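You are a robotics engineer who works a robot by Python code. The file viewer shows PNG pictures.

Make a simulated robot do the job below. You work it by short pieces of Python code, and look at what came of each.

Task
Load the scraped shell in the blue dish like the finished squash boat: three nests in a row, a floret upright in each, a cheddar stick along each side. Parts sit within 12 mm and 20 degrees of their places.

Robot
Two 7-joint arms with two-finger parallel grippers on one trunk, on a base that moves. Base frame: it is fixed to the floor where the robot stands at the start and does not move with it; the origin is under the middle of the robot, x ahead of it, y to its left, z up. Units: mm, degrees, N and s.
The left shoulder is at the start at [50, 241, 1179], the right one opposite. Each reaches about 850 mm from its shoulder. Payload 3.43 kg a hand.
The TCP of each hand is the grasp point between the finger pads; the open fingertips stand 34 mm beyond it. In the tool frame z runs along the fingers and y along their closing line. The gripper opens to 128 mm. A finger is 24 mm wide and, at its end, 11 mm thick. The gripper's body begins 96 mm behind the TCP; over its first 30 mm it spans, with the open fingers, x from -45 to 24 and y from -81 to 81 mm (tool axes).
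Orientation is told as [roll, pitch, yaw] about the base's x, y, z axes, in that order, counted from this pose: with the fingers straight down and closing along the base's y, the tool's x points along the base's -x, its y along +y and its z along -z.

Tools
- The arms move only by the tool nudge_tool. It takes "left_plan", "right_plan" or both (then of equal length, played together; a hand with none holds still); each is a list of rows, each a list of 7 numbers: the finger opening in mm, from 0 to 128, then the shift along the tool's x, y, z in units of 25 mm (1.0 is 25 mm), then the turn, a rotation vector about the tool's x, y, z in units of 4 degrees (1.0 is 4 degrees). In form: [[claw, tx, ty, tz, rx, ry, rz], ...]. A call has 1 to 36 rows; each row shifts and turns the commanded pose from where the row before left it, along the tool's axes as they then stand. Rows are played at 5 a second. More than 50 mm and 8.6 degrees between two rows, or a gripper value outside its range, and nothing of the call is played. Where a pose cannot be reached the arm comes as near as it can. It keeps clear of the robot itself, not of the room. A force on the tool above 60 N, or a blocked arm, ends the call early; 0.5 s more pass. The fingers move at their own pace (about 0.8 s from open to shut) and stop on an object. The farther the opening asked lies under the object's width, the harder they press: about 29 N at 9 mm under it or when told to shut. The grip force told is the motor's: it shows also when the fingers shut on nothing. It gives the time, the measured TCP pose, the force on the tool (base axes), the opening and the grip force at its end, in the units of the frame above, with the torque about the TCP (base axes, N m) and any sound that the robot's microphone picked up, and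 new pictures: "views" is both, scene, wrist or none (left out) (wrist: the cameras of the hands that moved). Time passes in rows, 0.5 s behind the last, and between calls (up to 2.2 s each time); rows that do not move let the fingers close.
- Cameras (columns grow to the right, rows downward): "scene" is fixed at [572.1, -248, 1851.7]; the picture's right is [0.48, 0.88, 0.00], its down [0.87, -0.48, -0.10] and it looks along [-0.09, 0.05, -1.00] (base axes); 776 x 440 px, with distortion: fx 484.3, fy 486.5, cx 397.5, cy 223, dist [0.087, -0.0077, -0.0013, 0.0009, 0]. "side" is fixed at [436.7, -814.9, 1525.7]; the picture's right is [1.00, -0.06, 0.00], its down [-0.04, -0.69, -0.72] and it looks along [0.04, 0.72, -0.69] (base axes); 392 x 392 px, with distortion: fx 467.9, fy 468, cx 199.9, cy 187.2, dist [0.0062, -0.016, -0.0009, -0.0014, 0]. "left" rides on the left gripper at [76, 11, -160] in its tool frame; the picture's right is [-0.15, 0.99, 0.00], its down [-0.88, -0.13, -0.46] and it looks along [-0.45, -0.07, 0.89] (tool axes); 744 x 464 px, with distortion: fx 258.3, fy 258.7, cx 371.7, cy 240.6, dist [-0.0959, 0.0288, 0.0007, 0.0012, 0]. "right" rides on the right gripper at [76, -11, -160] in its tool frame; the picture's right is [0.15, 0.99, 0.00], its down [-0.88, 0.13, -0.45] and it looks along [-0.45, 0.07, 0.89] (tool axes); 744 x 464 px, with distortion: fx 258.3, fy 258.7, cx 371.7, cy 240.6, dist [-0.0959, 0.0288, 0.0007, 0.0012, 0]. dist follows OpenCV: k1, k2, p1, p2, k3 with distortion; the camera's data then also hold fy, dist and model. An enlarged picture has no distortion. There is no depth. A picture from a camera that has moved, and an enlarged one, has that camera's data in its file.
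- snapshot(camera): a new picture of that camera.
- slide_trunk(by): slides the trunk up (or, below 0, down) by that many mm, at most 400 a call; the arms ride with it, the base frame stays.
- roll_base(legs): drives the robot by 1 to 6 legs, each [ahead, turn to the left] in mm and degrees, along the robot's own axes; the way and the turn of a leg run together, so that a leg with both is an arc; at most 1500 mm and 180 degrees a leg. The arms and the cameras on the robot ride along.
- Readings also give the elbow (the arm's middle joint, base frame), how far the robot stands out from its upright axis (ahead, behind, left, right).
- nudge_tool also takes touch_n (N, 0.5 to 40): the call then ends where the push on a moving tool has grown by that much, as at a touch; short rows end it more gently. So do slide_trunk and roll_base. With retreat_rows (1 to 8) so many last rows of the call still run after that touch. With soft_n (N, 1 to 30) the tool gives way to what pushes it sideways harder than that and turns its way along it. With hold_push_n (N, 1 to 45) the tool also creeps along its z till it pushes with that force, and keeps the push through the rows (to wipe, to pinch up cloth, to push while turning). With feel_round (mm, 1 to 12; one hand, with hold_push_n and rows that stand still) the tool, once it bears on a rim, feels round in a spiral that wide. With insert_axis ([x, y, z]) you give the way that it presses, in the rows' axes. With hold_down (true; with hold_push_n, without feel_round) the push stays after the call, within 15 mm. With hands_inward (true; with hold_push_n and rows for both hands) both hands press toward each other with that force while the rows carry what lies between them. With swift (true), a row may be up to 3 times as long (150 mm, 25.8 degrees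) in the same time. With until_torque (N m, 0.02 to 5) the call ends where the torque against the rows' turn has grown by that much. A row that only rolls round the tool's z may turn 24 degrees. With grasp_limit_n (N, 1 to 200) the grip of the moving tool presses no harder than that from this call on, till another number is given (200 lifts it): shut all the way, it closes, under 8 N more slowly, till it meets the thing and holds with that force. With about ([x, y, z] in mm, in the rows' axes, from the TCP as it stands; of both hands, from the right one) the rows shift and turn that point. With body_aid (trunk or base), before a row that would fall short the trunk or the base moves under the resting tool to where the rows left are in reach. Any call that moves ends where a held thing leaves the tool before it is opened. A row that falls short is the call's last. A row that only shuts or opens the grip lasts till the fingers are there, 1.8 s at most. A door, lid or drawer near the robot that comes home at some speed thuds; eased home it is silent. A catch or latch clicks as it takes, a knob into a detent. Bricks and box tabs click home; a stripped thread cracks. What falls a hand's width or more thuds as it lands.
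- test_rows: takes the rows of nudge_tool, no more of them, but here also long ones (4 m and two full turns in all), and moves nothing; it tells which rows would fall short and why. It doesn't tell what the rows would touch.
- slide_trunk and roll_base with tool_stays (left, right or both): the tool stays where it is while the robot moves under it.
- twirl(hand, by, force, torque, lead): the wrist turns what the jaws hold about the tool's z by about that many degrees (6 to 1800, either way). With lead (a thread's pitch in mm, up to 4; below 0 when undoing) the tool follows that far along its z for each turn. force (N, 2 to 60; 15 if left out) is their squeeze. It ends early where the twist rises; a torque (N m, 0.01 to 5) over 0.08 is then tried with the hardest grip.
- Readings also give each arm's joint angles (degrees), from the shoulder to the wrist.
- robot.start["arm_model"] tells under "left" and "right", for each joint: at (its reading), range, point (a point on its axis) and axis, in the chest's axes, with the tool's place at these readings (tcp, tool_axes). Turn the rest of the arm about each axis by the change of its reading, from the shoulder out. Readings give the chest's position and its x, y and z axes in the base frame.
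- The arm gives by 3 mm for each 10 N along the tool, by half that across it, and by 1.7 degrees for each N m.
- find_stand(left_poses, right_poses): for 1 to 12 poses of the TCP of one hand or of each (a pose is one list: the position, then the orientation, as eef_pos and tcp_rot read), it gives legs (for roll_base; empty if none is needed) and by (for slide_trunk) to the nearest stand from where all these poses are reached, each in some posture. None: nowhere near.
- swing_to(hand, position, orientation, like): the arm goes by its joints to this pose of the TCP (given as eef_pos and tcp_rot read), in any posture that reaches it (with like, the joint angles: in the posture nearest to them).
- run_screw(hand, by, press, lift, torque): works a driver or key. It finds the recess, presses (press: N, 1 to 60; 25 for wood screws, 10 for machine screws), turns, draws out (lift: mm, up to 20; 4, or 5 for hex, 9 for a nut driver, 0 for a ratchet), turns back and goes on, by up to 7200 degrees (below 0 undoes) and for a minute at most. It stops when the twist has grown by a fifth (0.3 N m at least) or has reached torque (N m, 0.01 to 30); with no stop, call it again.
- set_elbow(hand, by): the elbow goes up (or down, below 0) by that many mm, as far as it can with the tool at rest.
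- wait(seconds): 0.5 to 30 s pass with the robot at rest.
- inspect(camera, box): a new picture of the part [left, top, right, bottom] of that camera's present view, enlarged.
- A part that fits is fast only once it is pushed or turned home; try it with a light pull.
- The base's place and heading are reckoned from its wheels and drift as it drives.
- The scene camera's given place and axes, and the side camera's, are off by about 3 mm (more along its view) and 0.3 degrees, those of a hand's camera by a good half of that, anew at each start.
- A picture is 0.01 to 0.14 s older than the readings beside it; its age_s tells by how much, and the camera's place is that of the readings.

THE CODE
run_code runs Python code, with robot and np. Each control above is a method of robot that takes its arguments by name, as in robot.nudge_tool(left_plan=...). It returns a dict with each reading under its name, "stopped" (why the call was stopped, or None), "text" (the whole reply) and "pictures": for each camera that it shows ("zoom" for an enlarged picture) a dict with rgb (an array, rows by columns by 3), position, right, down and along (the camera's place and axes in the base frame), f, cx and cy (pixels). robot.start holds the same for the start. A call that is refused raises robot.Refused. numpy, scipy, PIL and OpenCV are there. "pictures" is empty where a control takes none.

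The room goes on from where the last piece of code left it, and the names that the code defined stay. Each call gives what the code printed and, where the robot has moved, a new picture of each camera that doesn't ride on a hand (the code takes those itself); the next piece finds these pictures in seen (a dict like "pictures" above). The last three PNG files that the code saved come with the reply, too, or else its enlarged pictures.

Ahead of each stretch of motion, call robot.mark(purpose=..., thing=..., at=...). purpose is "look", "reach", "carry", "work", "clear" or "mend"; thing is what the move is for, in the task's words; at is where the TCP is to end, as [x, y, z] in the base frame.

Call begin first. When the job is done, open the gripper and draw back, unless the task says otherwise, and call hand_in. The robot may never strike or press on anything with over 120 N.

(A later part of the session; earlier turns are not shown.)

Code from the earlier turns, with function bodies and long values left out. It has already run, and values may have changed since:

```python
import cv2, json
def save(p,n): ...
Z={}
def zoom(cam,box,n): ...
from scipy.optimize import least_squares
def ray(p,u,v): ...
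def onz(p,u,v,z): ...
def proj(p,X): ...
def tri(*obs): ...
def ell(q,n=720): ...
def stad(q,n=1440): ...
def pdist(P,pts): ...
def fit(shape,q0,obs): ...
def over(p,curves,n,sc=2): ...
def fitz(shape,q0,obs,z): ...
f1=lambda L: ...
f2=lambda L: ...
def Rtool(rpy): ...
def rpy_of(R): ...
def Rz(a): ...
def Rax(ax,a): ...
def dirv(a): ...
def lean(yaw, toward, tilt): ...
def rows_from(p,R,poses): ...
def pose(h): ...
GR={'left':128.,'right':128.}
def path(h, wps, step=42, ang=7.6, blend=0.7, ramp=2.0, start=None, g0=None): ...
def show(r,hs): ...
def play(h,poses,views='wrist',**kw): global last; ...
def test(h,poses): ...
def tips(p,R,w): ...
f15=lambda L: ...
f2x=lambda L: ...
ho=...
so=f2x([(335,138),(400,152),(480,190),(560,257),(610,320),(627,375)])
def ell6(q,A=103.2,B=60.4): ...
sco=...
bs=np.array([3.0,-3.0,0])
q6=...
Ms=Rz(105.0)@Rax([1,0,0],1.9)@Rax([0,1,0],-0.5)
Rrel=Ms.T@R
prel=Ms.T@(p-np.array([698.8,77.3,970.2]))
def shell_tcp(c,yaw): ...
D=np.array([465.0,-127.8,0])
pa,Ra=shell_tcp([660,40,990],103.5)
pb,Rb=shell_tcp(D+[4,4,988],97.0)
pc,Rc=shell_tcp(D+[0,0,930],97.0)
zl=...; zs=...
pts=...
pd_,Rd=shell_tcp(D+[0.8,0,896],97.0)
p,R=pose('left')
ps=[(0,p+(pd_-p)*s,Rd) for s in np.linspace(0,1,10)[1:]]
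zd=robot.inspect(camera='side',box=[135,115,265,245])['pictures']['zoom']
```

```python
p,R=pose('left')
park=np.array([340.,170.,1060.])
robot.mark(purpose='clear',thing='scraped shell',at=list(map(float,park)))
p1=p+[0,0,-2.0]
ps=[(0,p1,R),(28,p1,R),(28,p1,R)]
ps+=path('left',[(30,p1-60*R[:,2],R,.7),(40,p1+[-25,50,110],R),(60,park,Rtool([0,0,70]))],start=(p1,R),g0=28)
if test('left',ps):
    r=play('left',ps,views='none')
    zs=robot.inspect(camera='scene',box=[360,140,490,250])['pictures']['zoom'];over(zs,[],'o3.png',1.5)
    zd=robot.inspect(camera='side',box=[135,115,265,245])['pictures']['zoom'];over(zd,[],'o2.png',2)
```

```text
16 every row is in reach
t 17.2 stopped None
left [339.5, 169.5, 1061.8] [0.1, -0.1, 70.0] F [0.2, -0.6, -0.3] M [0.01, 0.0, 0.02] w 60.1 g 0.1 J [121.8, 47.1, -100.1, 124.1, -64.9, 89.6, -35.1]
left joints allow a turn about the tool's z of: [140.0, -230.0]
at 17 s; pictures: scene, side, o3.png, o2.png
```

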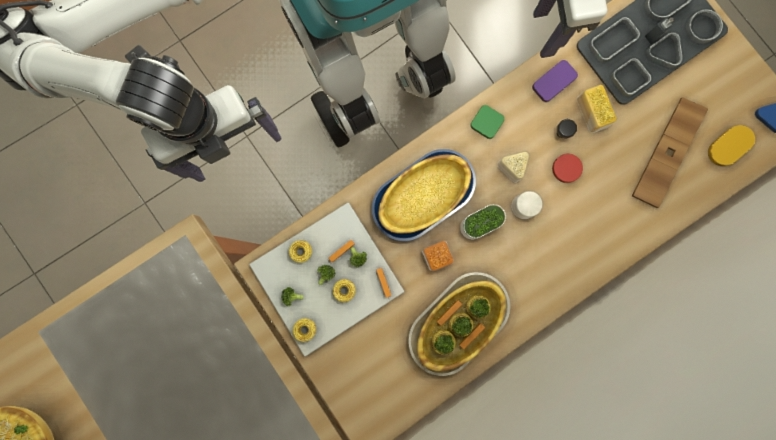

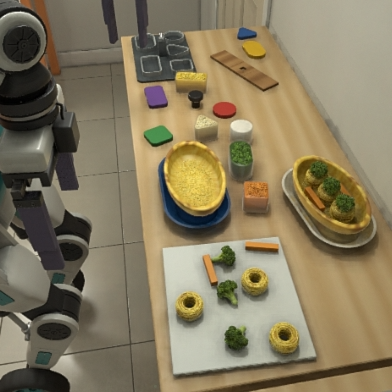

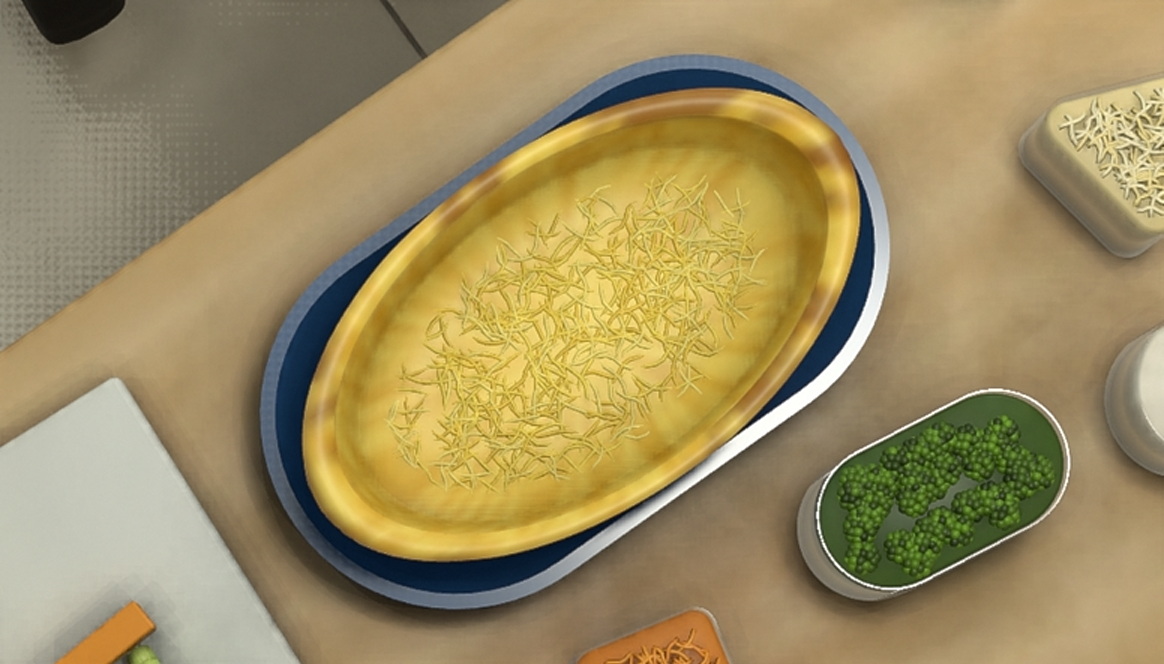

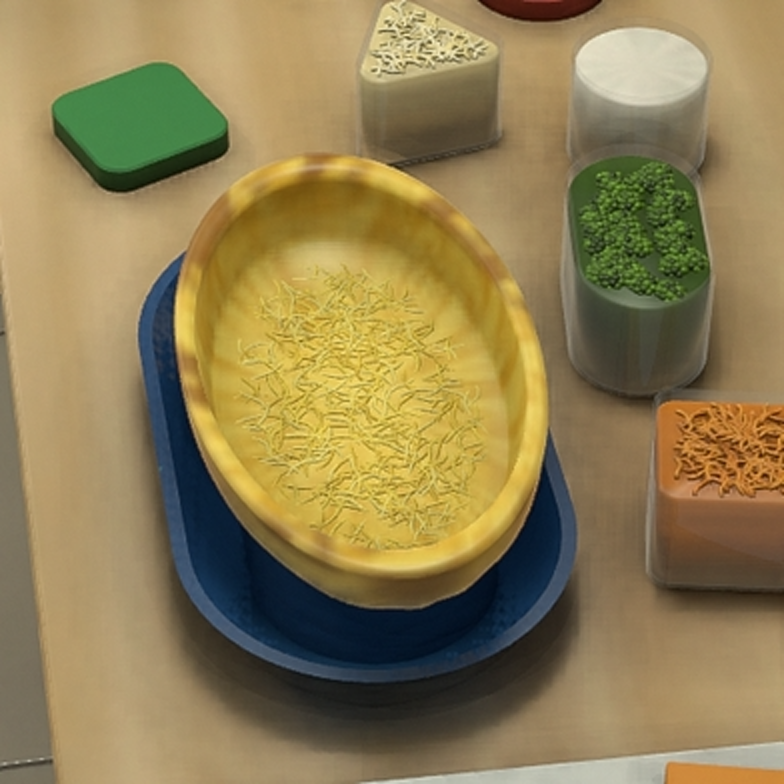

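```python
pts=f15([(730,88),(800,104),(845,148),(860,205),(842,290),(790,372),(720,446),(620,514),(530,548),(450,560),(370,546),(320,505),(303,440),(318,360),(370,280),(430,212),(520,148),(620,105)])
dp=f2x([(330,153),(400,170),(470,225),(520,300),(548,400),(260,170),(205,220),(176,290)])
print(fit(ell,[462,-126,902,103,60,97],[(zs,pts),(zd,dp)]))
print(fitz(ell,[462,-126,103,60,97],[(zs,pts)],902))
# floor height by photo-consistency of the strands
def ortho(p,c,z,hw=(28,55),res=.4):
    xs=np.arange(-hw[0],hw[0],res);ys=np.arange(-hw[1],hw[1],res);X,Y=np.meshgrid(xs,ys,indexing='ij')
    uv=proj(p,np.stack([X.ravel()+c[0],Y.ravel()+c[1],np.full(X.size,z)],1)).astype(np.float32)
    return cv2.remap(np.ascontiguousarray(p['rgb']).astype(np.uint8),uv[:,0].reshape(X.shape),uv[:,1].reshape(X.shape),cv2.INTER_CUBIC)
def hp(im): g=im.astype(np.float32).mean(2); return cv2.GaussianBlur(g,(0,0),1)-cv2.GaussianBlur(g,(0,0),5)
A=hp(ortho(zs,(463,-127),876,(22,45)));B=hp(ortho(zd,(463,-127),876,(34,60)))
m=cv2.matchTemplate(B,A,cv2.TM_CCOEFF_NORMED);i,j=np.unravel_index(m.argmax(),m.shape);print(m.max(),i*.4-12,j*.4-15)
X=np.array([463,-127,876.]);print(tri((zs,*proj(zs,X)[0]),(zd,*proj(zd,X+[i*.4-12,j*.4-15,0])[0])))
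print('board nest silhouette',tri((Z['s_f3'],354,358),(Z['d_f3'],301,199)))
N1=np.array([446.5,-403.,848]); U=dirv(97); V=dirv(7); Rn=Rtool([0,0,-83])
g=N1-6*U+[0,0,44]
ps=path('right',[(70,g+[-15,0,95],Rtool([0,0,-75])),(62,g+[0,0,45],Rn)])
if test('right',ps):
    robot.mark(purpose='reach',thing='nest',at=list(map(float,g)))
    r=play('right',ps); save(r['pictures']['right'],'w.png')
    zr=robot.inspect(camera='right',box=[250,110,490,290])['pictures']['zoom']; p,R=pose('right')
    over(zr,[ell([446.5,-403,861,23,23,0]),ell([446.5,-403,873,14,14,0])]+tips(p,R,r['right_gripper_width']),'o1.png',1.5)
```

```text
(array([ 465.3, -128.1,  902. ,  104.1,   59.4,   97.2]), np.float64(1.7073245281304807))
(array([ 464.9, -127.9,  902. ,  104.3,   59.3,   97.6]), np.float64(0.6462497925192643))
0.7198347 3.200000000000001 1.0
(array([ 464.7, -127.6,  877.9]), [1.5, 1.5])
board nest silhouette (array([ 586.7, -468. ,  860.4]), [1.0, 1.0])
14 every row is in reach
t 21.0 stopped None
right [446.4, -410.9, 934.1] [0.3, 0.1, -83.0] F [0.5, -0.3, 0.2] M [0.01, 0.0, -0.01] w 62.3 g 0.0 J [56.8, 66.7, -49.3, 97.8, -101.3, 100.8, -71.5]
right joints allow a turn about the tool's z of: [240.0, -100.0]
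at 21 s; pictures: scene, side, w.png, o1.png
```

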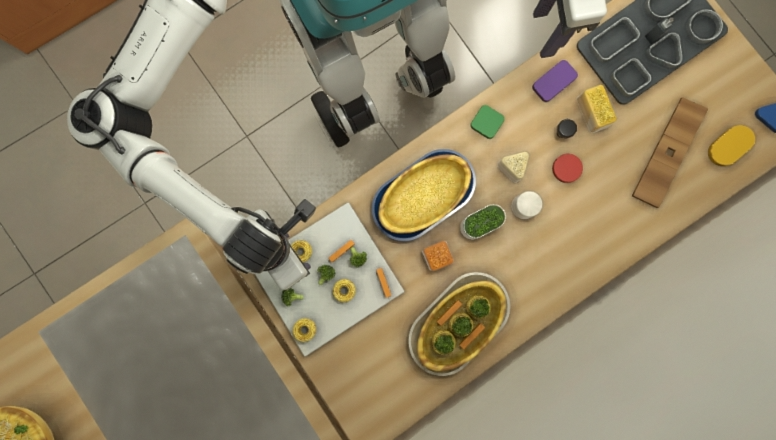

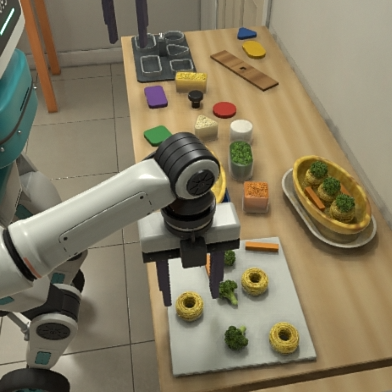

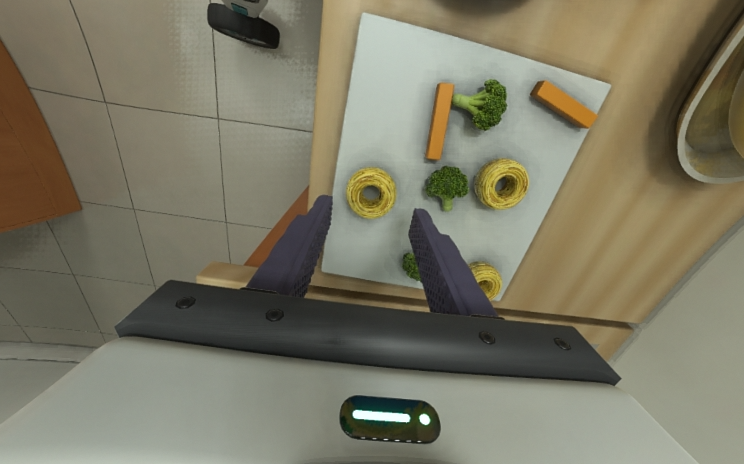

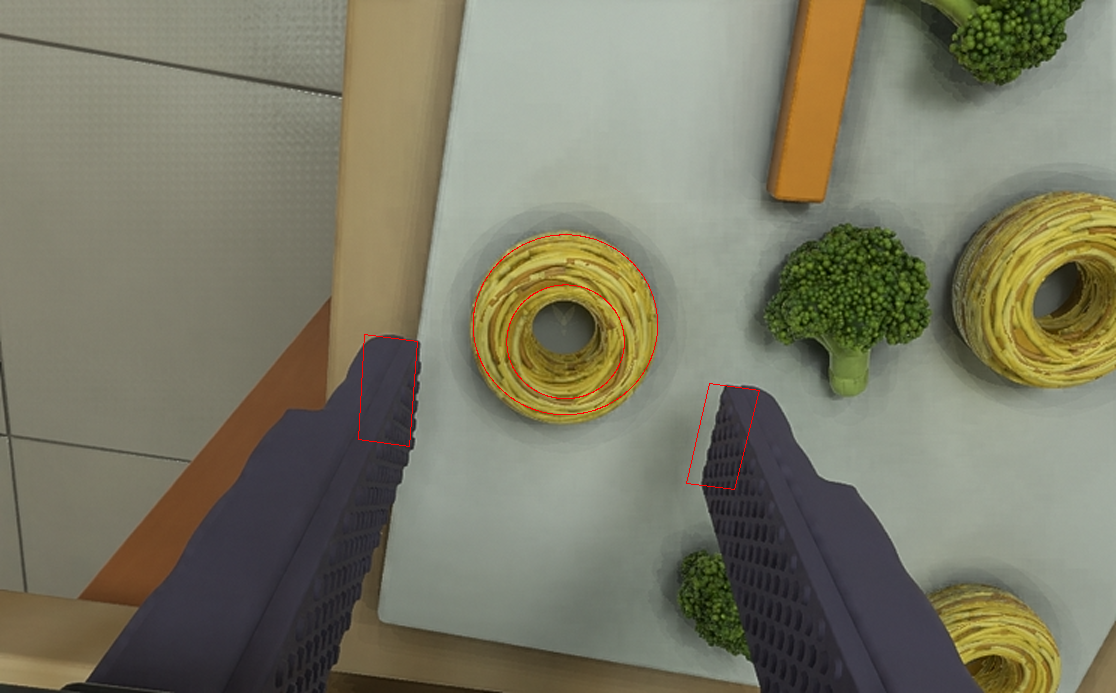

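```python
def rz(box,cam='right'):
    q=dict(robot.inspect(camera=cam,box=box)['pictures']['zoom'])
    if cam=='right': q['position']=np.array(q['position'])-1.5*np.array(q['right'])
    return q
hb=rz([400,65,620,225]); over(hb,[],'o1.png',1.5)
hc=rz([390,230,520,320]); over(hc,[],'o2.png',1)
```

```text
at 21 s; pictures: o1.png, o2.png
```

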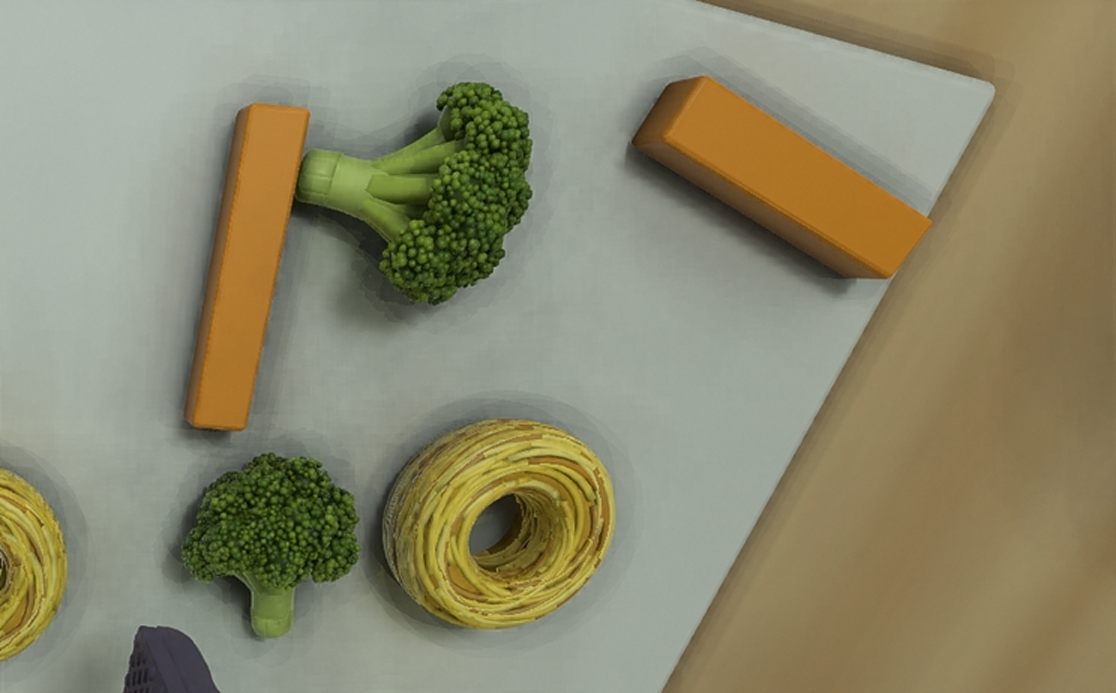

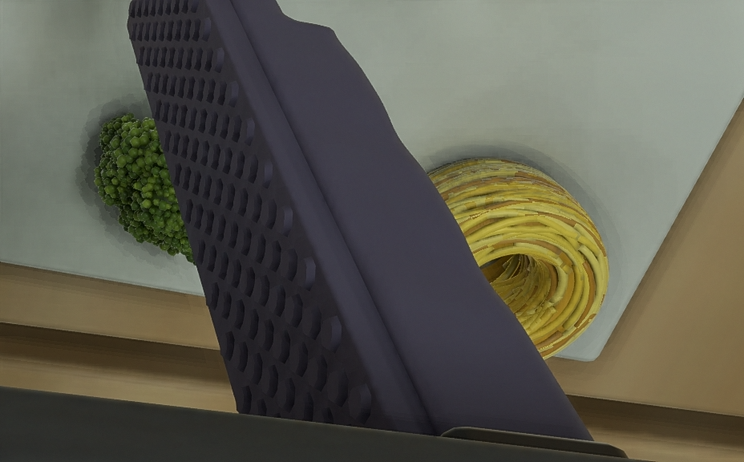

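```python
a,b=Z['s_f12'],Z['d_f12']
h=lambda u,v:((u+.5)/1.5-.5,(v+.5)/1.5-.5)
PT=[('A1',(423,58),(67,107),(251,104)),('A2',(445,84),(100,101),(309,109)),('A3',(288,168),(110,249),(194,427)),('A4',(308,193),(144,242),(245,429)),
('B1',(576,238),(289,59),(668,139)),('B2',(608,227),(291,34),(705,76)),('F1c',(467,177),(201,107),(457,195)),('F1t',(430,108),(114,133),(304,175)),('F2c',(276,254),(194,279),(271,520)),('F2t',(237,321),(236,359),(271,628)),('N2',(383,361),(339,243),(499,524))]
for n,s,d_,k in PT:
    X,e=tri((a,*s),(b,*d_),(hb,*h(*k))); X2,e2=tri((b,*d_),(hb,*h(*k)))
    print(n,X,e,'side+hand',X2,e2,'hand@z',onz(hb,*h(*k),X[2]),'scene@z',onz(a,*s,X[2]),'side@z',onz(b,*d_,X[2]))
print('B ends',[onz(hb,*h(*k),859.5) for k in [(931,223),(890,277)]],[onz(a,*k,859.5) for k in [(665,393),(634,404)]])
```

```text
A1 [ 472.7 -301.6  860.8] [1.3, 0.9, 0.9] side+hand [ 473.6 -300.7  858.8] [0.2, 0.2] hand@z [ 473.4 -301.   860.8] scene@z [ 471.4 -301.6  860.8] side@z [ 473.3 -302.4  860.8]
A2 [ 484.  -299.2  860.3] [1.3, 1.0, 0.9] side+hand [ 485.1 -298.4  858.2] [0.2, 0.2] hand@z [ 484.7 -298.7  860.3] scene@z [ 482.7 -299.3  860.3] side@z [ 484.7 -300.1  860.3]
A3 [ 483.5 -360.   861.1] [1.2, 0.5, 1.1] side+hand [ 484.  -360.4  861. ] [0.6, 0.6] hand@z [ 484.6 -360.3  861.1] scene@z [ 482.5 -359.4  861.1] side@z [ 483.4 -360.7  861.1]
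A4 [ 494.4 -357.8  861. ] [1.3, 0.7, 1.1] side+hand [ 495.2 -357.9  860.3] [0.6, 0.6] hand@z [ 495.6 -357.7  861. ] scene@z [ 493.2 -357.4  861. ] side@z [ 494.6 -358.6  861. ]
B1 [ 551.5 -285.6  862.4] [1.7, 1.6, 2.0] side+hand [ 552.5 -285.7  861.8] [1.5, 1.5] hand@z [ 553.7 -284.9  862.4] scene@z [ 550.  -284.8  862.4] side@z [ 551.1 -287.6  862.4]
B2 [ 553.4 -274.3  861.6] [1.7, 1.3, 1.5] side+hand [ 554.4 -274.3  860.8] [1.1, 1.1] hand@z [ 555.1 -273.8  861.6] scene@z [ 551.9 -273.5  861.6] side@z [ 553.4 -275.9  861.6]
F1c [ 516.7 -306.7  865. ] [2.4, 2.1, 1.9] side+hand [ 519.2 -304.4  860.1] [0.3, 0.3] hand@z [ 517.5 -304.9  865. ] scene@z [ 514.4 -307.3  865. ] side@z [ 518.3 -308.3  865. ]
F1t [ 488.6 -308.5  854.5] [1.7, 0.8, 1.3] side+hand [ 489.5 -308.6  853.7] [0.6, 0.6] hand@z [ 489.9 -308.5  854.5] scene@z [ 487.  -307.9  854.5] side@z [ 488.9 -309.5  854.5]
F2c [ 507.8 -375.4  864.1] [1.5, 1.2, 1.0] side+hand [ 508.9 -374.6  862.2] [0.3, 0.3] hand@z [ 508.  -374.4  864.1] scene@z [ 506.4 -376.1  864.1] side@z [ 509.  -375.7  864.1]
F2t [ 520.2 -400.   856.3] [1.0, 0.7, 1.0] side+hand [ 520.6 -400.5  856.4] [0.7, 0.7] hand@z [ 521.3 -400.4  856.3] scene@z [ 519.6 -399.2  856.3] side@z [ 519.9 -400.7  856.3]
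N2 [ 557.1 -362.1  862.5] [2.1, 1.5, 1.8] side+hand [ 558.6 -362.2  861.3] [1.2, 1.2] hand@z [ 559.1 -361.7  862.5] scene@z [ 555.2 -361.3  862.5] side@z [ 557.4 -363.9  862.5]
B ends [array([ 615.5, -282.9,  859.5]), array([ 614. , -293.7,  859.5])] [array([ 610.1, -283.2,  859.5]), array([ 608.3, -294.1,  859.5])]
at 21 s; pictures: none, as the robot has not moved
```

```python
N1=np.array([445.6,-403.,848.5]); g=N1-5.5*U+[0,0,44.5]
ps=path('right',[(58,g,Rn)],step=22); ps+=[(0,g,Rn)]
r=play('right',ps,grasp_limit_n=10)
def look(n='o1.png',box=[270,120,470,280],curves=[],sc=1.2):
    q=rz(box); over(q,curves,n,sc); return q
p,R=pose('right'); q=look(curves=[ell([*N1[:2],861.5,23,23,0])]+tips(p,R,r['right_gripper_width']))
```

```text
t 23.9 stopped None
right [445.8, -406.0, 894.4] [-0.2, -0.3, -82.9] F [-1.1, 0.5, 0.9] M [0.01, 0.01, 0.02] w 42.7 g 8.3 J [52.7, 66.1, -51.2, 97.7, -103.9, 95.9, -71.2]
right joints allow a turn about the tool's z of: [250.0, -100.0]
at 24 s; pictures: scene, side, o1.png
```

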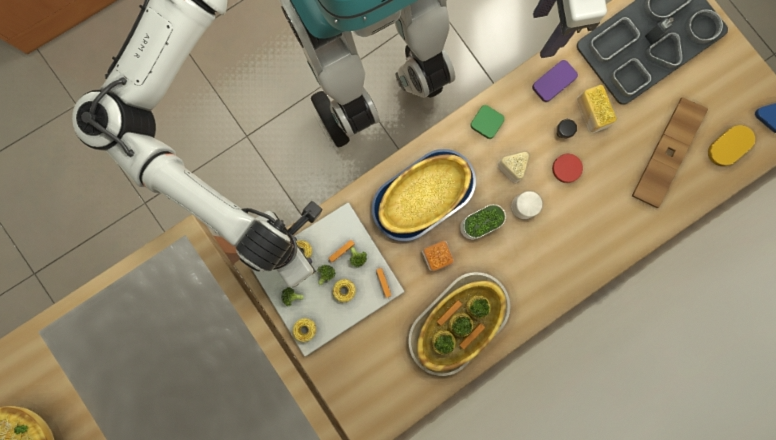

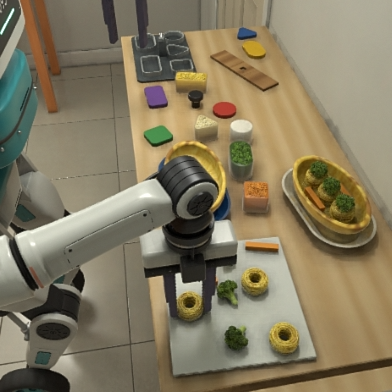

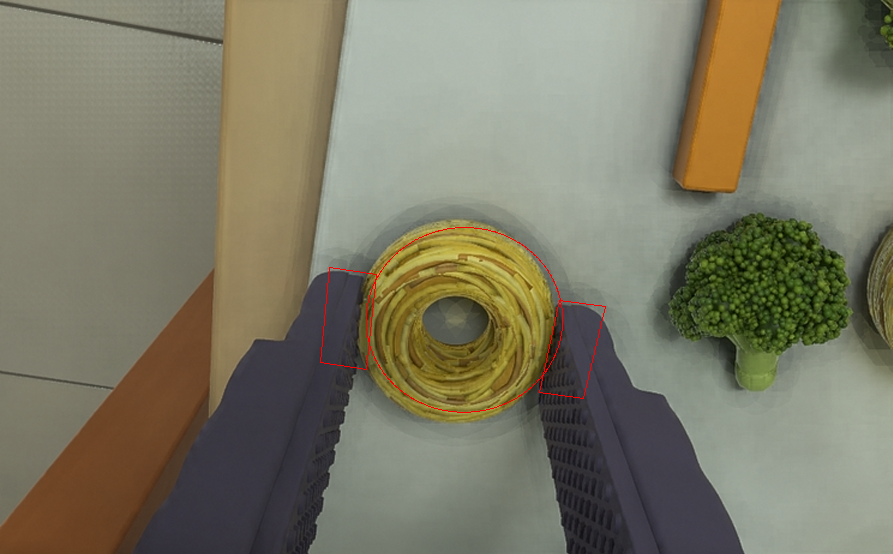

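```python
def rz(box,cam='right'):
    q=dict(robot.inspect(camera=cam,box=box)['pictures']['zoom'])
    if cam=='right': q['position']=np.array(q['position'])-0.6*np.array(q['right'])
    return q
C=np.array([466.8,-128.8,0]); YS=97.4; U=dirv(YS); V=dirv(YS-90); Rn=Rtool([0,0,YS-180]); FL=877.5
def shellc(): return [ell([*C[:2],902,104,59.6,YS]),ell([*C[:2],902,93,52.5,YS])]
p,R=pose('right'); t=C+45*U+[0,0,FL+46]
robot.mark(purpose='carry',thing='nest',at=list(map(float,t)))
ps=path('right',[(0,p+[0,8,80],Rn,.8),(0,t+[0,-8,58],Rn),(0,t+[0,0,20],Rn,.6)],step=38)
if test('right',ps):
    r=play('right',ps); p,R=pose('right'); print(t)
    q=look(box=[240,70,500,310],curves=shellc()+[ell([*(p+3*U)[:2],p[2]-33,23,23,0])],sc=1.5)
```

```text
15 every row is in reach
t 27.0 stopped stopped in row 14 (right hand): the held thing left the tool; the commanded pose is now the measured one
right [464.0, -111.8, 977.9] [-0.3, 0.1, -82.6] F [0.5, 0.1, 0.5] M [-0.02, 0.03, -0.01] w 34.7 g 0.1 J [85.9, 29.2, -78.1, 96.6, -92.1, 100.3, -30.6]
right joints allow a turn about the tool's z of: [200.0, -140.0] | stopped in row 14 (right hand): the held thing left the tool; the commanded pose is now the measured one
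[461.  -84.2 923.5]
at 27 s; pictures: scene, side, o1.png
```

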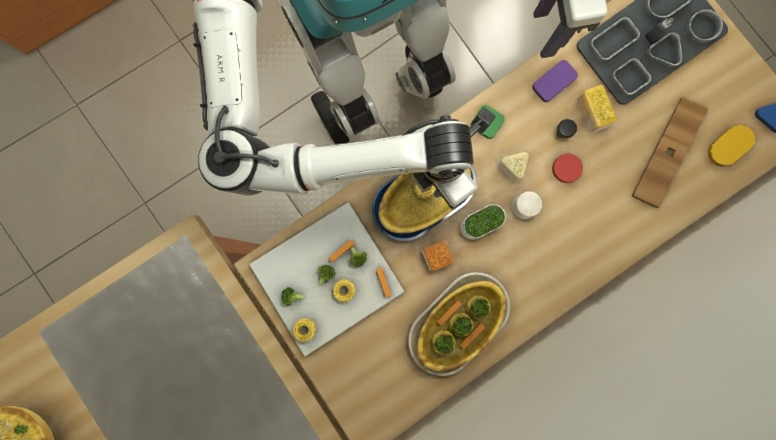

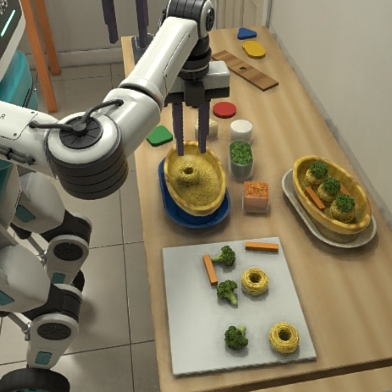

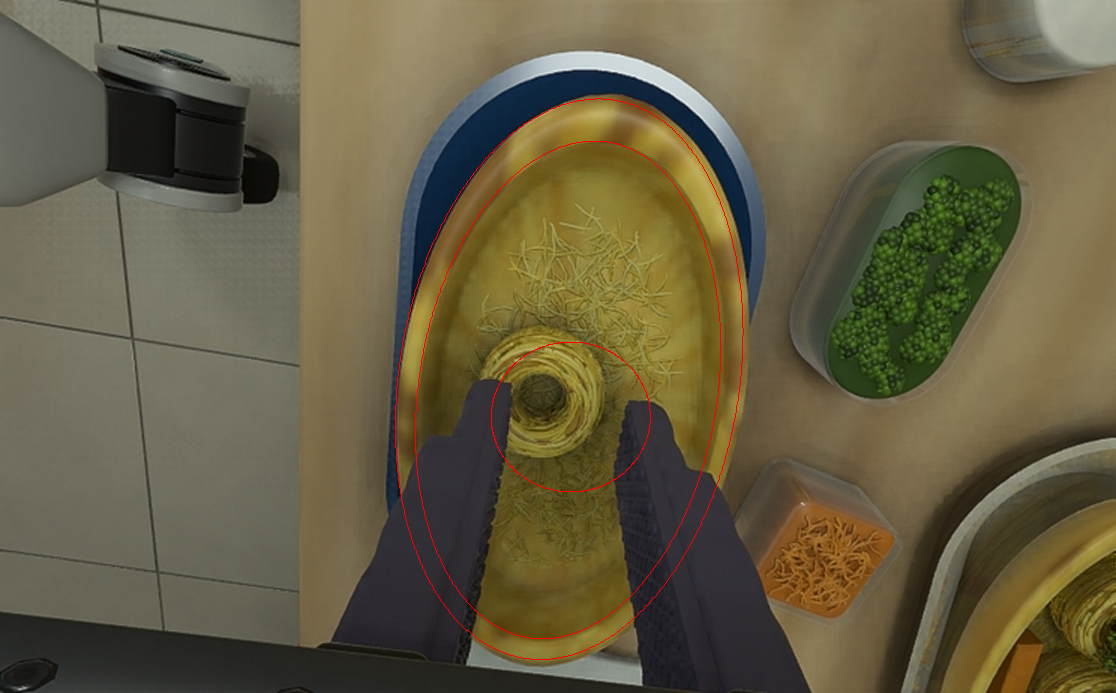

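```python
q=rz([305,95,435,300]); over(q,[],'o1.png',2)
zd=robot.inspect(camera='side',box=[155,135,235,220])['pictures']['zoom'];over(zd,[],'o2.png',2)
q2=rz([330,175,400,240]); over(q2,[],'o3.png',1)
```

```text
at 29 s; pictures: o1.png, o2.png, o3.png
```

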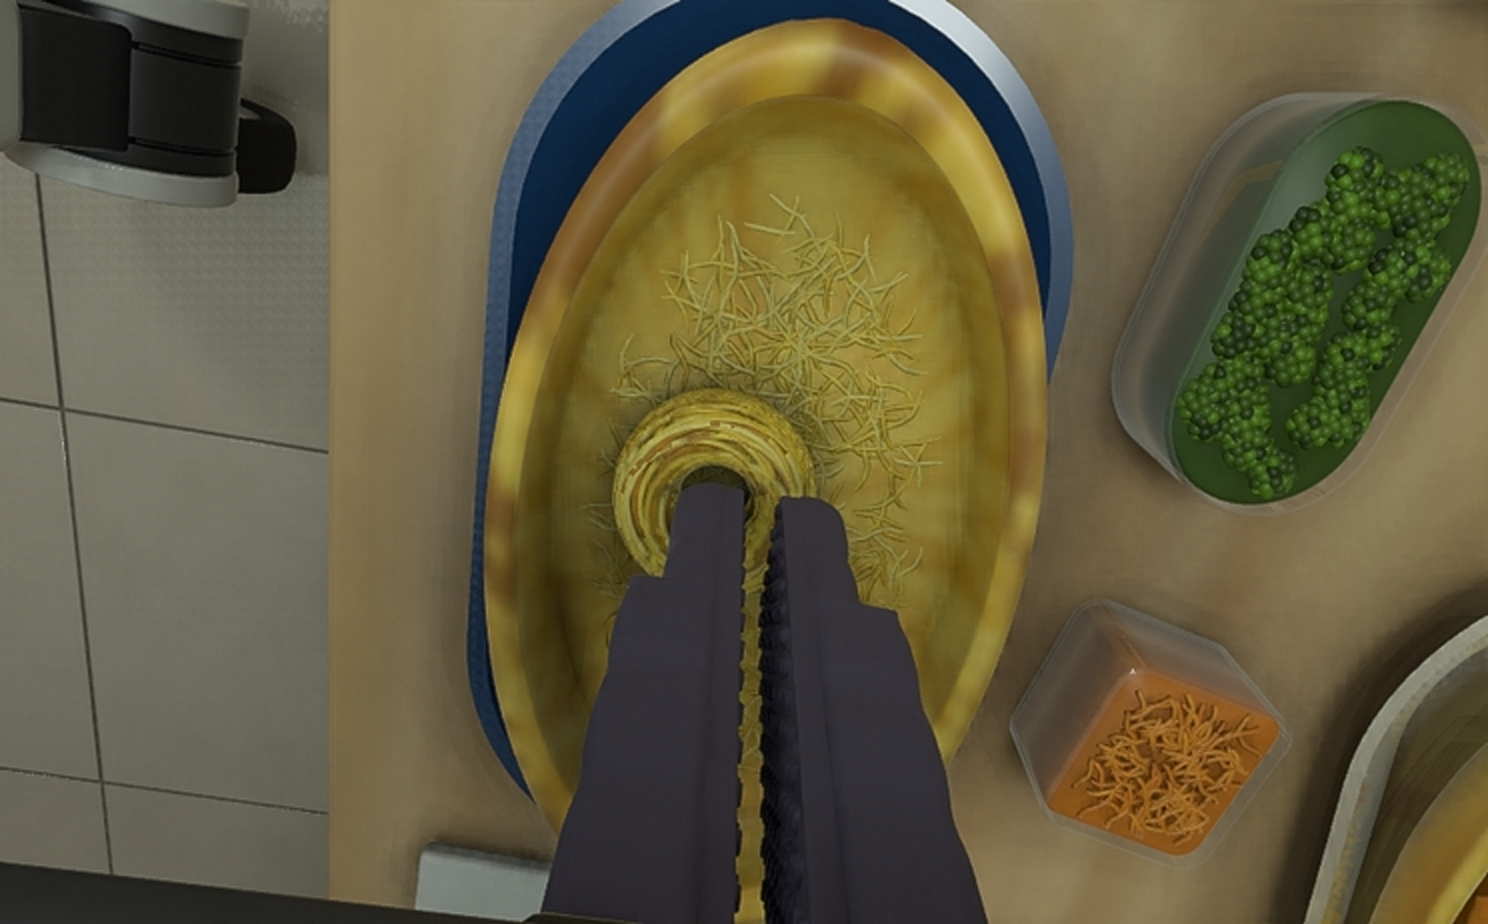

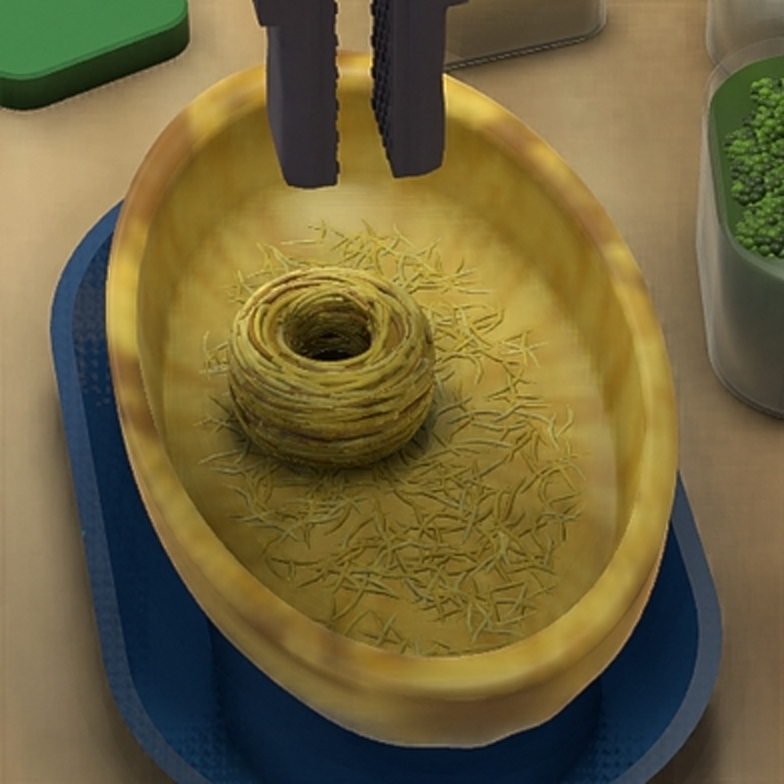

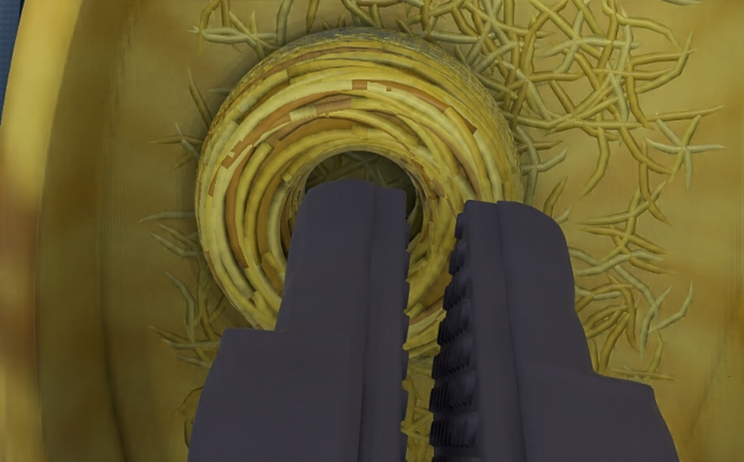

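```python
X,e=tri((q,*f2x([(715,498)])[0]),(zd,*f2x([(333,367)])[0])); print(X,e, (X-C)@U,(X-C)@V)
X=onz(q,*f2x([(715,498)])[0],890);print(X,(X-C)@U,(X-C)@V)
print('top',tri((q,*f2x([(713,512)])[0]),(zd,*f2x([(330,320)])[0])))
pts=f2x([(830,18),(900,45),(970,130),(1025,250),(1047,400),(1035,560),(990,690),(760,33),(660,95),(560,230),(505,380),(485,560),(505,720),(555,835)])
print(fitz(ell,[466,-128,104,59,97],[(q,pts)],901))
pts=f2x([(810,96),(880,120),(950,200),(997,310),(1010,430),(1003,560),(740,115),(660,170),(580,280),(535,400),(520,540),(528,680)])
print(fitz(ell,[466,-128,94,52,97],[(q,pts)],901))
nu,nv=(X-C)@U,(X-C)@V
for ang in range(0,180,15):
    c=np.array([np.sin(np.radians(ang)),np.cos(np.radians(ang))]); w=np.array([c[1],-c[0]])
    m=max((((np.array([nu,nv])+s*38*c+k*12*w)/[81,44.5])**2).sum() for s in(1,-1) for k in (1,-1)); print(ang,round(m**.5,2),end='; ')
```

```text
[ 456.3 -121.8  891.1] [0.1, 0.1] 8.27731545189818 -9.502210625769038
[ 456.4 -122.2  890. ] 7.881911083409223 -9.437128742421871
top (array([ 456. , -120.7,  903.9]), [0.1, 0.1])
(array([ 469.3, -132.5,  901. ,  108.3,   60.8,   98.2]), np.float64(1.5657661869696764))
(array([ 469.9, -133.5,  901. ,   96.9,   54.1,   98.9]), np.float64(1.0786481527250613))
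0 1.09; 15 1.11; 30 1.09; 45 1.01; 60 0.9; 75 0.76; 90 0.74; 105 0.86; 120 0.97; 135 1.06; 150 1.11; 165 1.11;
at 29 s; pictures: none, as the robot has not moved
```

```python
ho=f2x([(830,18),(900,45),(970,130),(1025,250),(1047,400),(1035,560),(990,690),(760,33),(660,95),(560,230),(505,380),(485,560),(505,720),(555,835)])
hi=pts
si=f2x([(137,300),(150,390),(200,500),(270,590),(360,645),(440,658),(530,632),(600,570),(640,470),(640,380),(600,270),(530,175),(460,120),(220,130),(165,200)])
so=f2x([(107,290),(120,200),(170,110),(240,65),(470,80),(560,155),(630,260),(672,370),(678,440)])
print(fit(ell,[467,-129,904,94,52,97],[(q,hi),(zd,si)]))
print(fit(ell,[467,-129,904,104,60,97],[(q,ho),(zd,so)]))
for z in (904,907):print(fitz(ell,[466,-128,104,59,97],[(q,ho)],z),fitz(ell,[466,-128,94,52,97],[(q,hi)],z))
```

```text
(array([ 467.9, -128.3,  900.8,   91.4,   52.7,   97.2]), np.float64(1.8185956659717257))
(array([ 468. , -129.9,  904.3,  105.5,   59.3,   97.6]), np.float64(1.9145199055970916))
(array([ 469. , -131.3,  904. ,  107. ,   60. ,   98.2]), np.float64(1.565766167460747)) (array([ 469.5, -132.3,  904. ,   95.6,   53.4,   98.9]), np.float64(1.0786481527476162))
(array([ 468.7, -130.1,  907. ,  105.6,   59.2,   98.2]), np.float64(1.5657661593615877)) (array([ 469.2, -131.1,  907. ,   94.4,   52.7,   98.9]), np.float64(1.0786481521560063))
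at 29 s; pictures: none, as the robot has not moved
```

```python
C=np.array([468.0,-129.3,0]); YS=97.6; U=dirv(YS); V=dirv(YS-90); Rn=Rtool([0,0,YS-180]); FL=878.
N=np.array([456.3,-121.8,0]); Rm=Rtool([0,0,-10])
g=N+[0,0,FL+34+4.5]
robot.mark(purpose='mend',thing='nest',at=list(map(float,g)))
GR['right']=0.
ps=path('right',[(60,N+[0,0,952],Rtool([0,0,-16])),(60,g,Rm,.35)],g0=40)
if test('right',ps):
    r=play('right',ps); p,R=pose('right'); print(g)
    q=look(curves=[ell([*N[:2],891,23,23,0])]+tips(p,R,r['right_gripper_width']))
```

```text
14 every row is in reach
t 31.8 stopped None
right [456.8, -122.8, 914.0] [0.1, 0.2, -9.8] F [0.5, 0.5, -0.4] M [-0.01, 0.0, 0.03] w 59.8 g 0.2 J [80.4, 32.1, -82.4, 99.5, -97.3, 93.6, -103.6]
right joints allow a turn about the tool's z of: [280.0, -70.0]
[ 456.3 -121.8  916.5]
at 32 s; pictures: scene, side, o1.png
```

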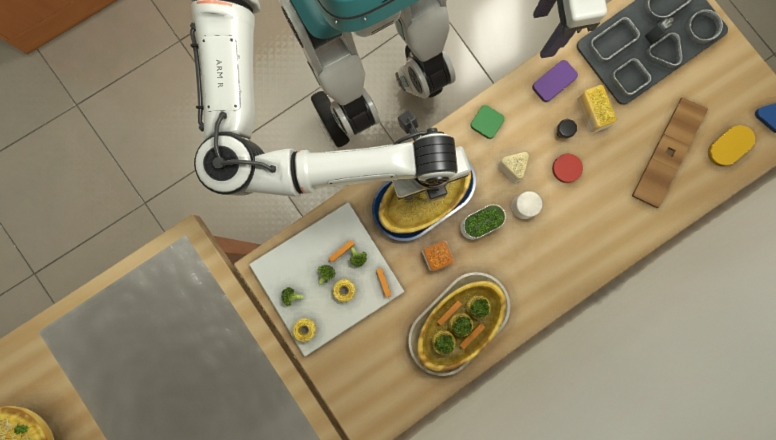

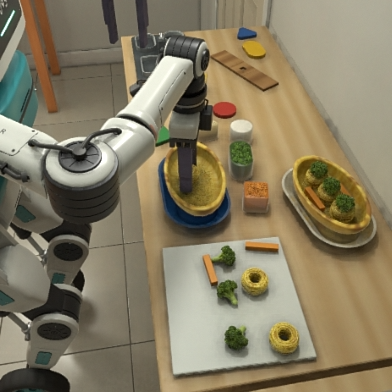

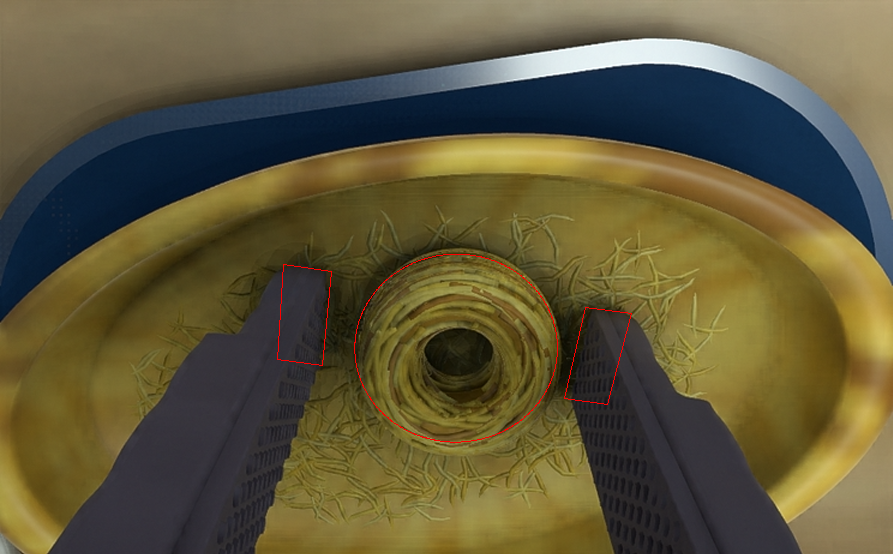

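```python
p,R=pose('right')
off=np.array([456.7-p[0],0,0])
t=np.r_[C[:2],p[2]+.7]-off
robot.mark(purpose='mend',thing='nest',at=list(map(float,t)))
ps=[(0,p,R),(0,p,R),(0,p+[2,-1,5],R),(0,t+[-2,1,5],R),(0,t+[0,0,2],R),(0,t,R)]
r=play('right',ps,grasp_limit_n=14); p,R=pose('right'); print(t)
def shellc(): return [ell([*C[:2],904,105,59.4,YS]),ell([*C[:2],903,93,52.7,YS])]
q=look(box=[230,110,520,300],curves=shellc()+[ell([*C[:2],891,23,23,0])],sc=1.5)
```

```text
t 34.3 stopped None
right [467.3, -128.2, 915.9] [0.2, 0.2, -9.8] F [0.6, 0.8, -0.6] M [0.02, -0.05, 0.04] w 43.2 g 14.2 J [80.7, 32.4, -82.2, 97.2, -97.2, 93.5, -106.1]
right joints allow a turn about the tool's z of: [280.0, -60.0]
[ 468.1 -129.3  914.7]
at 34 s; pictures: scene, side, o1.png
```

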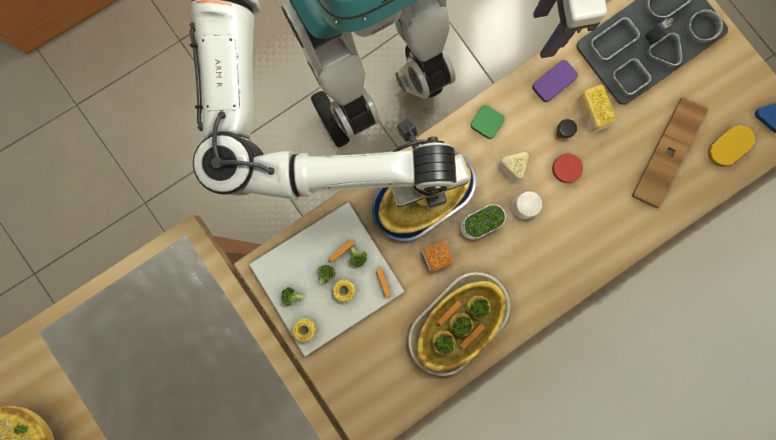

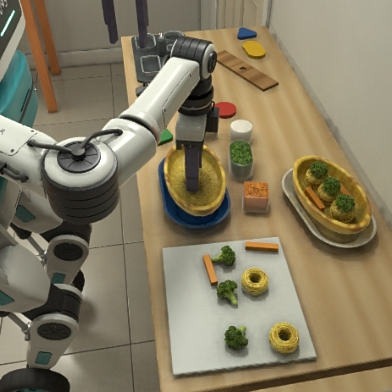

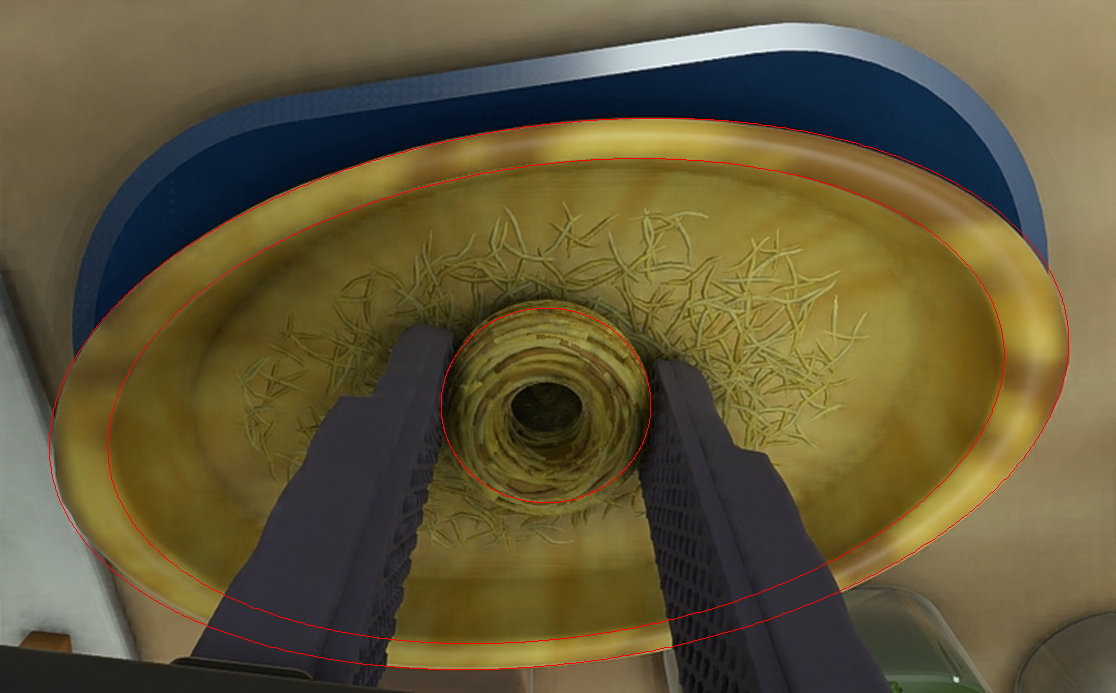

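```python
p,R=pose('right'); p1=p+[0,0,-1.8]
N2=np.array([557.6,-361.8,848.5]); R2=Rtool([0,0,-15]); g=N2-5.5*R2[:,0]+[0,0,34+5.5]
robot.mark(purpose='clear',thing='nest',at=list(map(float,p1+[0,0,45])))
ps=[(0,p1,R),(56,p1,R),(56,p1,R)]+path('right',[(58,p1+[0,0,45],R)],start=(p1,R),g0=56,step=30,ramp=1)
r=play('right',ps,views='none')
robot.mark(purpose='reach',thing='nest',at=list(map(float,g)))
ps=path('right',[(60,pose('right')[0]+[15,-40,12],R),(60,g+[-6,18,66],R2),(60,g+[0,0,40],R2,.7)])
if test('right',ps):
    r=play('right',ps); p,R=pose('right'); print(g)
    q=look(curves=[ell([*N2[:2],861.5,23,23,0])]+tips(p,R,r['right_gripper_width']))
```

```text
t 36.3 stopped None
right [468.0, -127.0, 960.6] [-0.2, 0.1, -9.8] F [0.3, -0.4, -0.4] M [-0.01, 0.02, 0.02] w 57.4 g 0.1 J [84.9, 31.6, -79.7, 97.0, -93.2, 98.3, -105.5]
right joints allow a turn about the tool's z of: [280.0, -60.0]
9 every row is in reach
t 38.6 stopped None
right [562.7, -365.2, 927.6] [0.3, -0.2, -15.3] F [0.1, 0.4, 0.3] M [0.02, 0.0, 0.04] w 60.5 g 0.1 J [82.3, 46.9, -79.0, 68.4, -96.8, 92.8, -144.0]
right joints allow a turn about the tool's z of: [320.0, -20.0]
[ 562.9 -363.2  888. ]
at 39 s; pictures: scene, side, o1.png
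```

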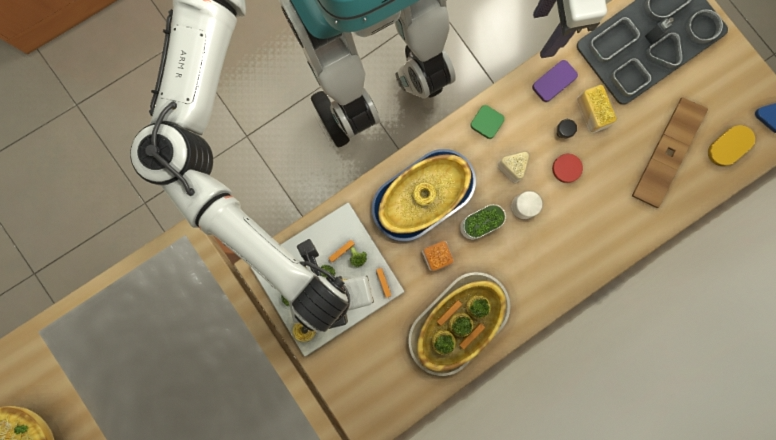

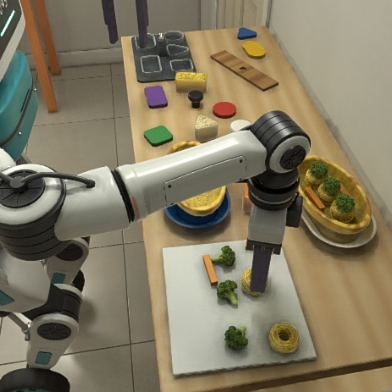

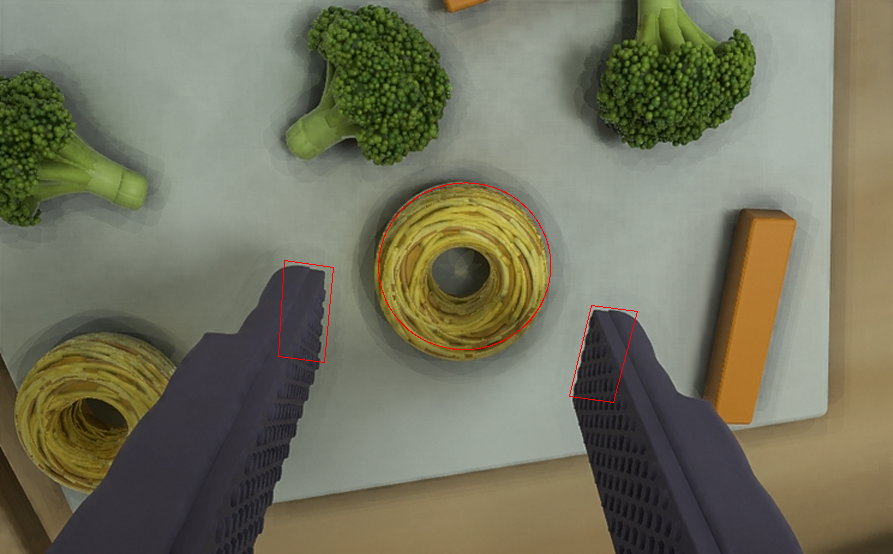

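```python
hf=rz([235,85,475,200]); over(hf,[],'o2.png',1.5)
X=onz(q,463/1.2,271/1.2,861.5); print(X, onz(q,95/1.2,414/1.2,861.5))
N2=np.r_[X[:2],848.5]; g=N2-5.5*R2[:,0]+[0,0,34+5.0]
ps=path('right',[(57,g,R2)],step=22); ps+=[(0,g,R2)]
r=play('right',ps,grasp_limit_n=15); p,R=pose('right'); print(g)
q=look(curves=[ell([*N2[:2],861.5,23,23,0])])
```

```text
[ 557.9 -362.2  861.5] [ 588.  -472.9  861.5]
t 40.9 stopped None
right [562.4, -362.5, 885.6] [-0.3, 0.6, -15.2] F [-0.1, 0.7, -0.5] M [0.0, 0.04, 0.01] w 42.8 g 13.1 J [78.4, 45.6, -80.1, 66.6, -98.0, 88.8, -144.4]
right joints allow a turn about the tool's z of: [320.0, -20.0]
[ 563.3 -363.6  887.5]
at 41 s; pictures: scene, side, o2.png, o1.png
```

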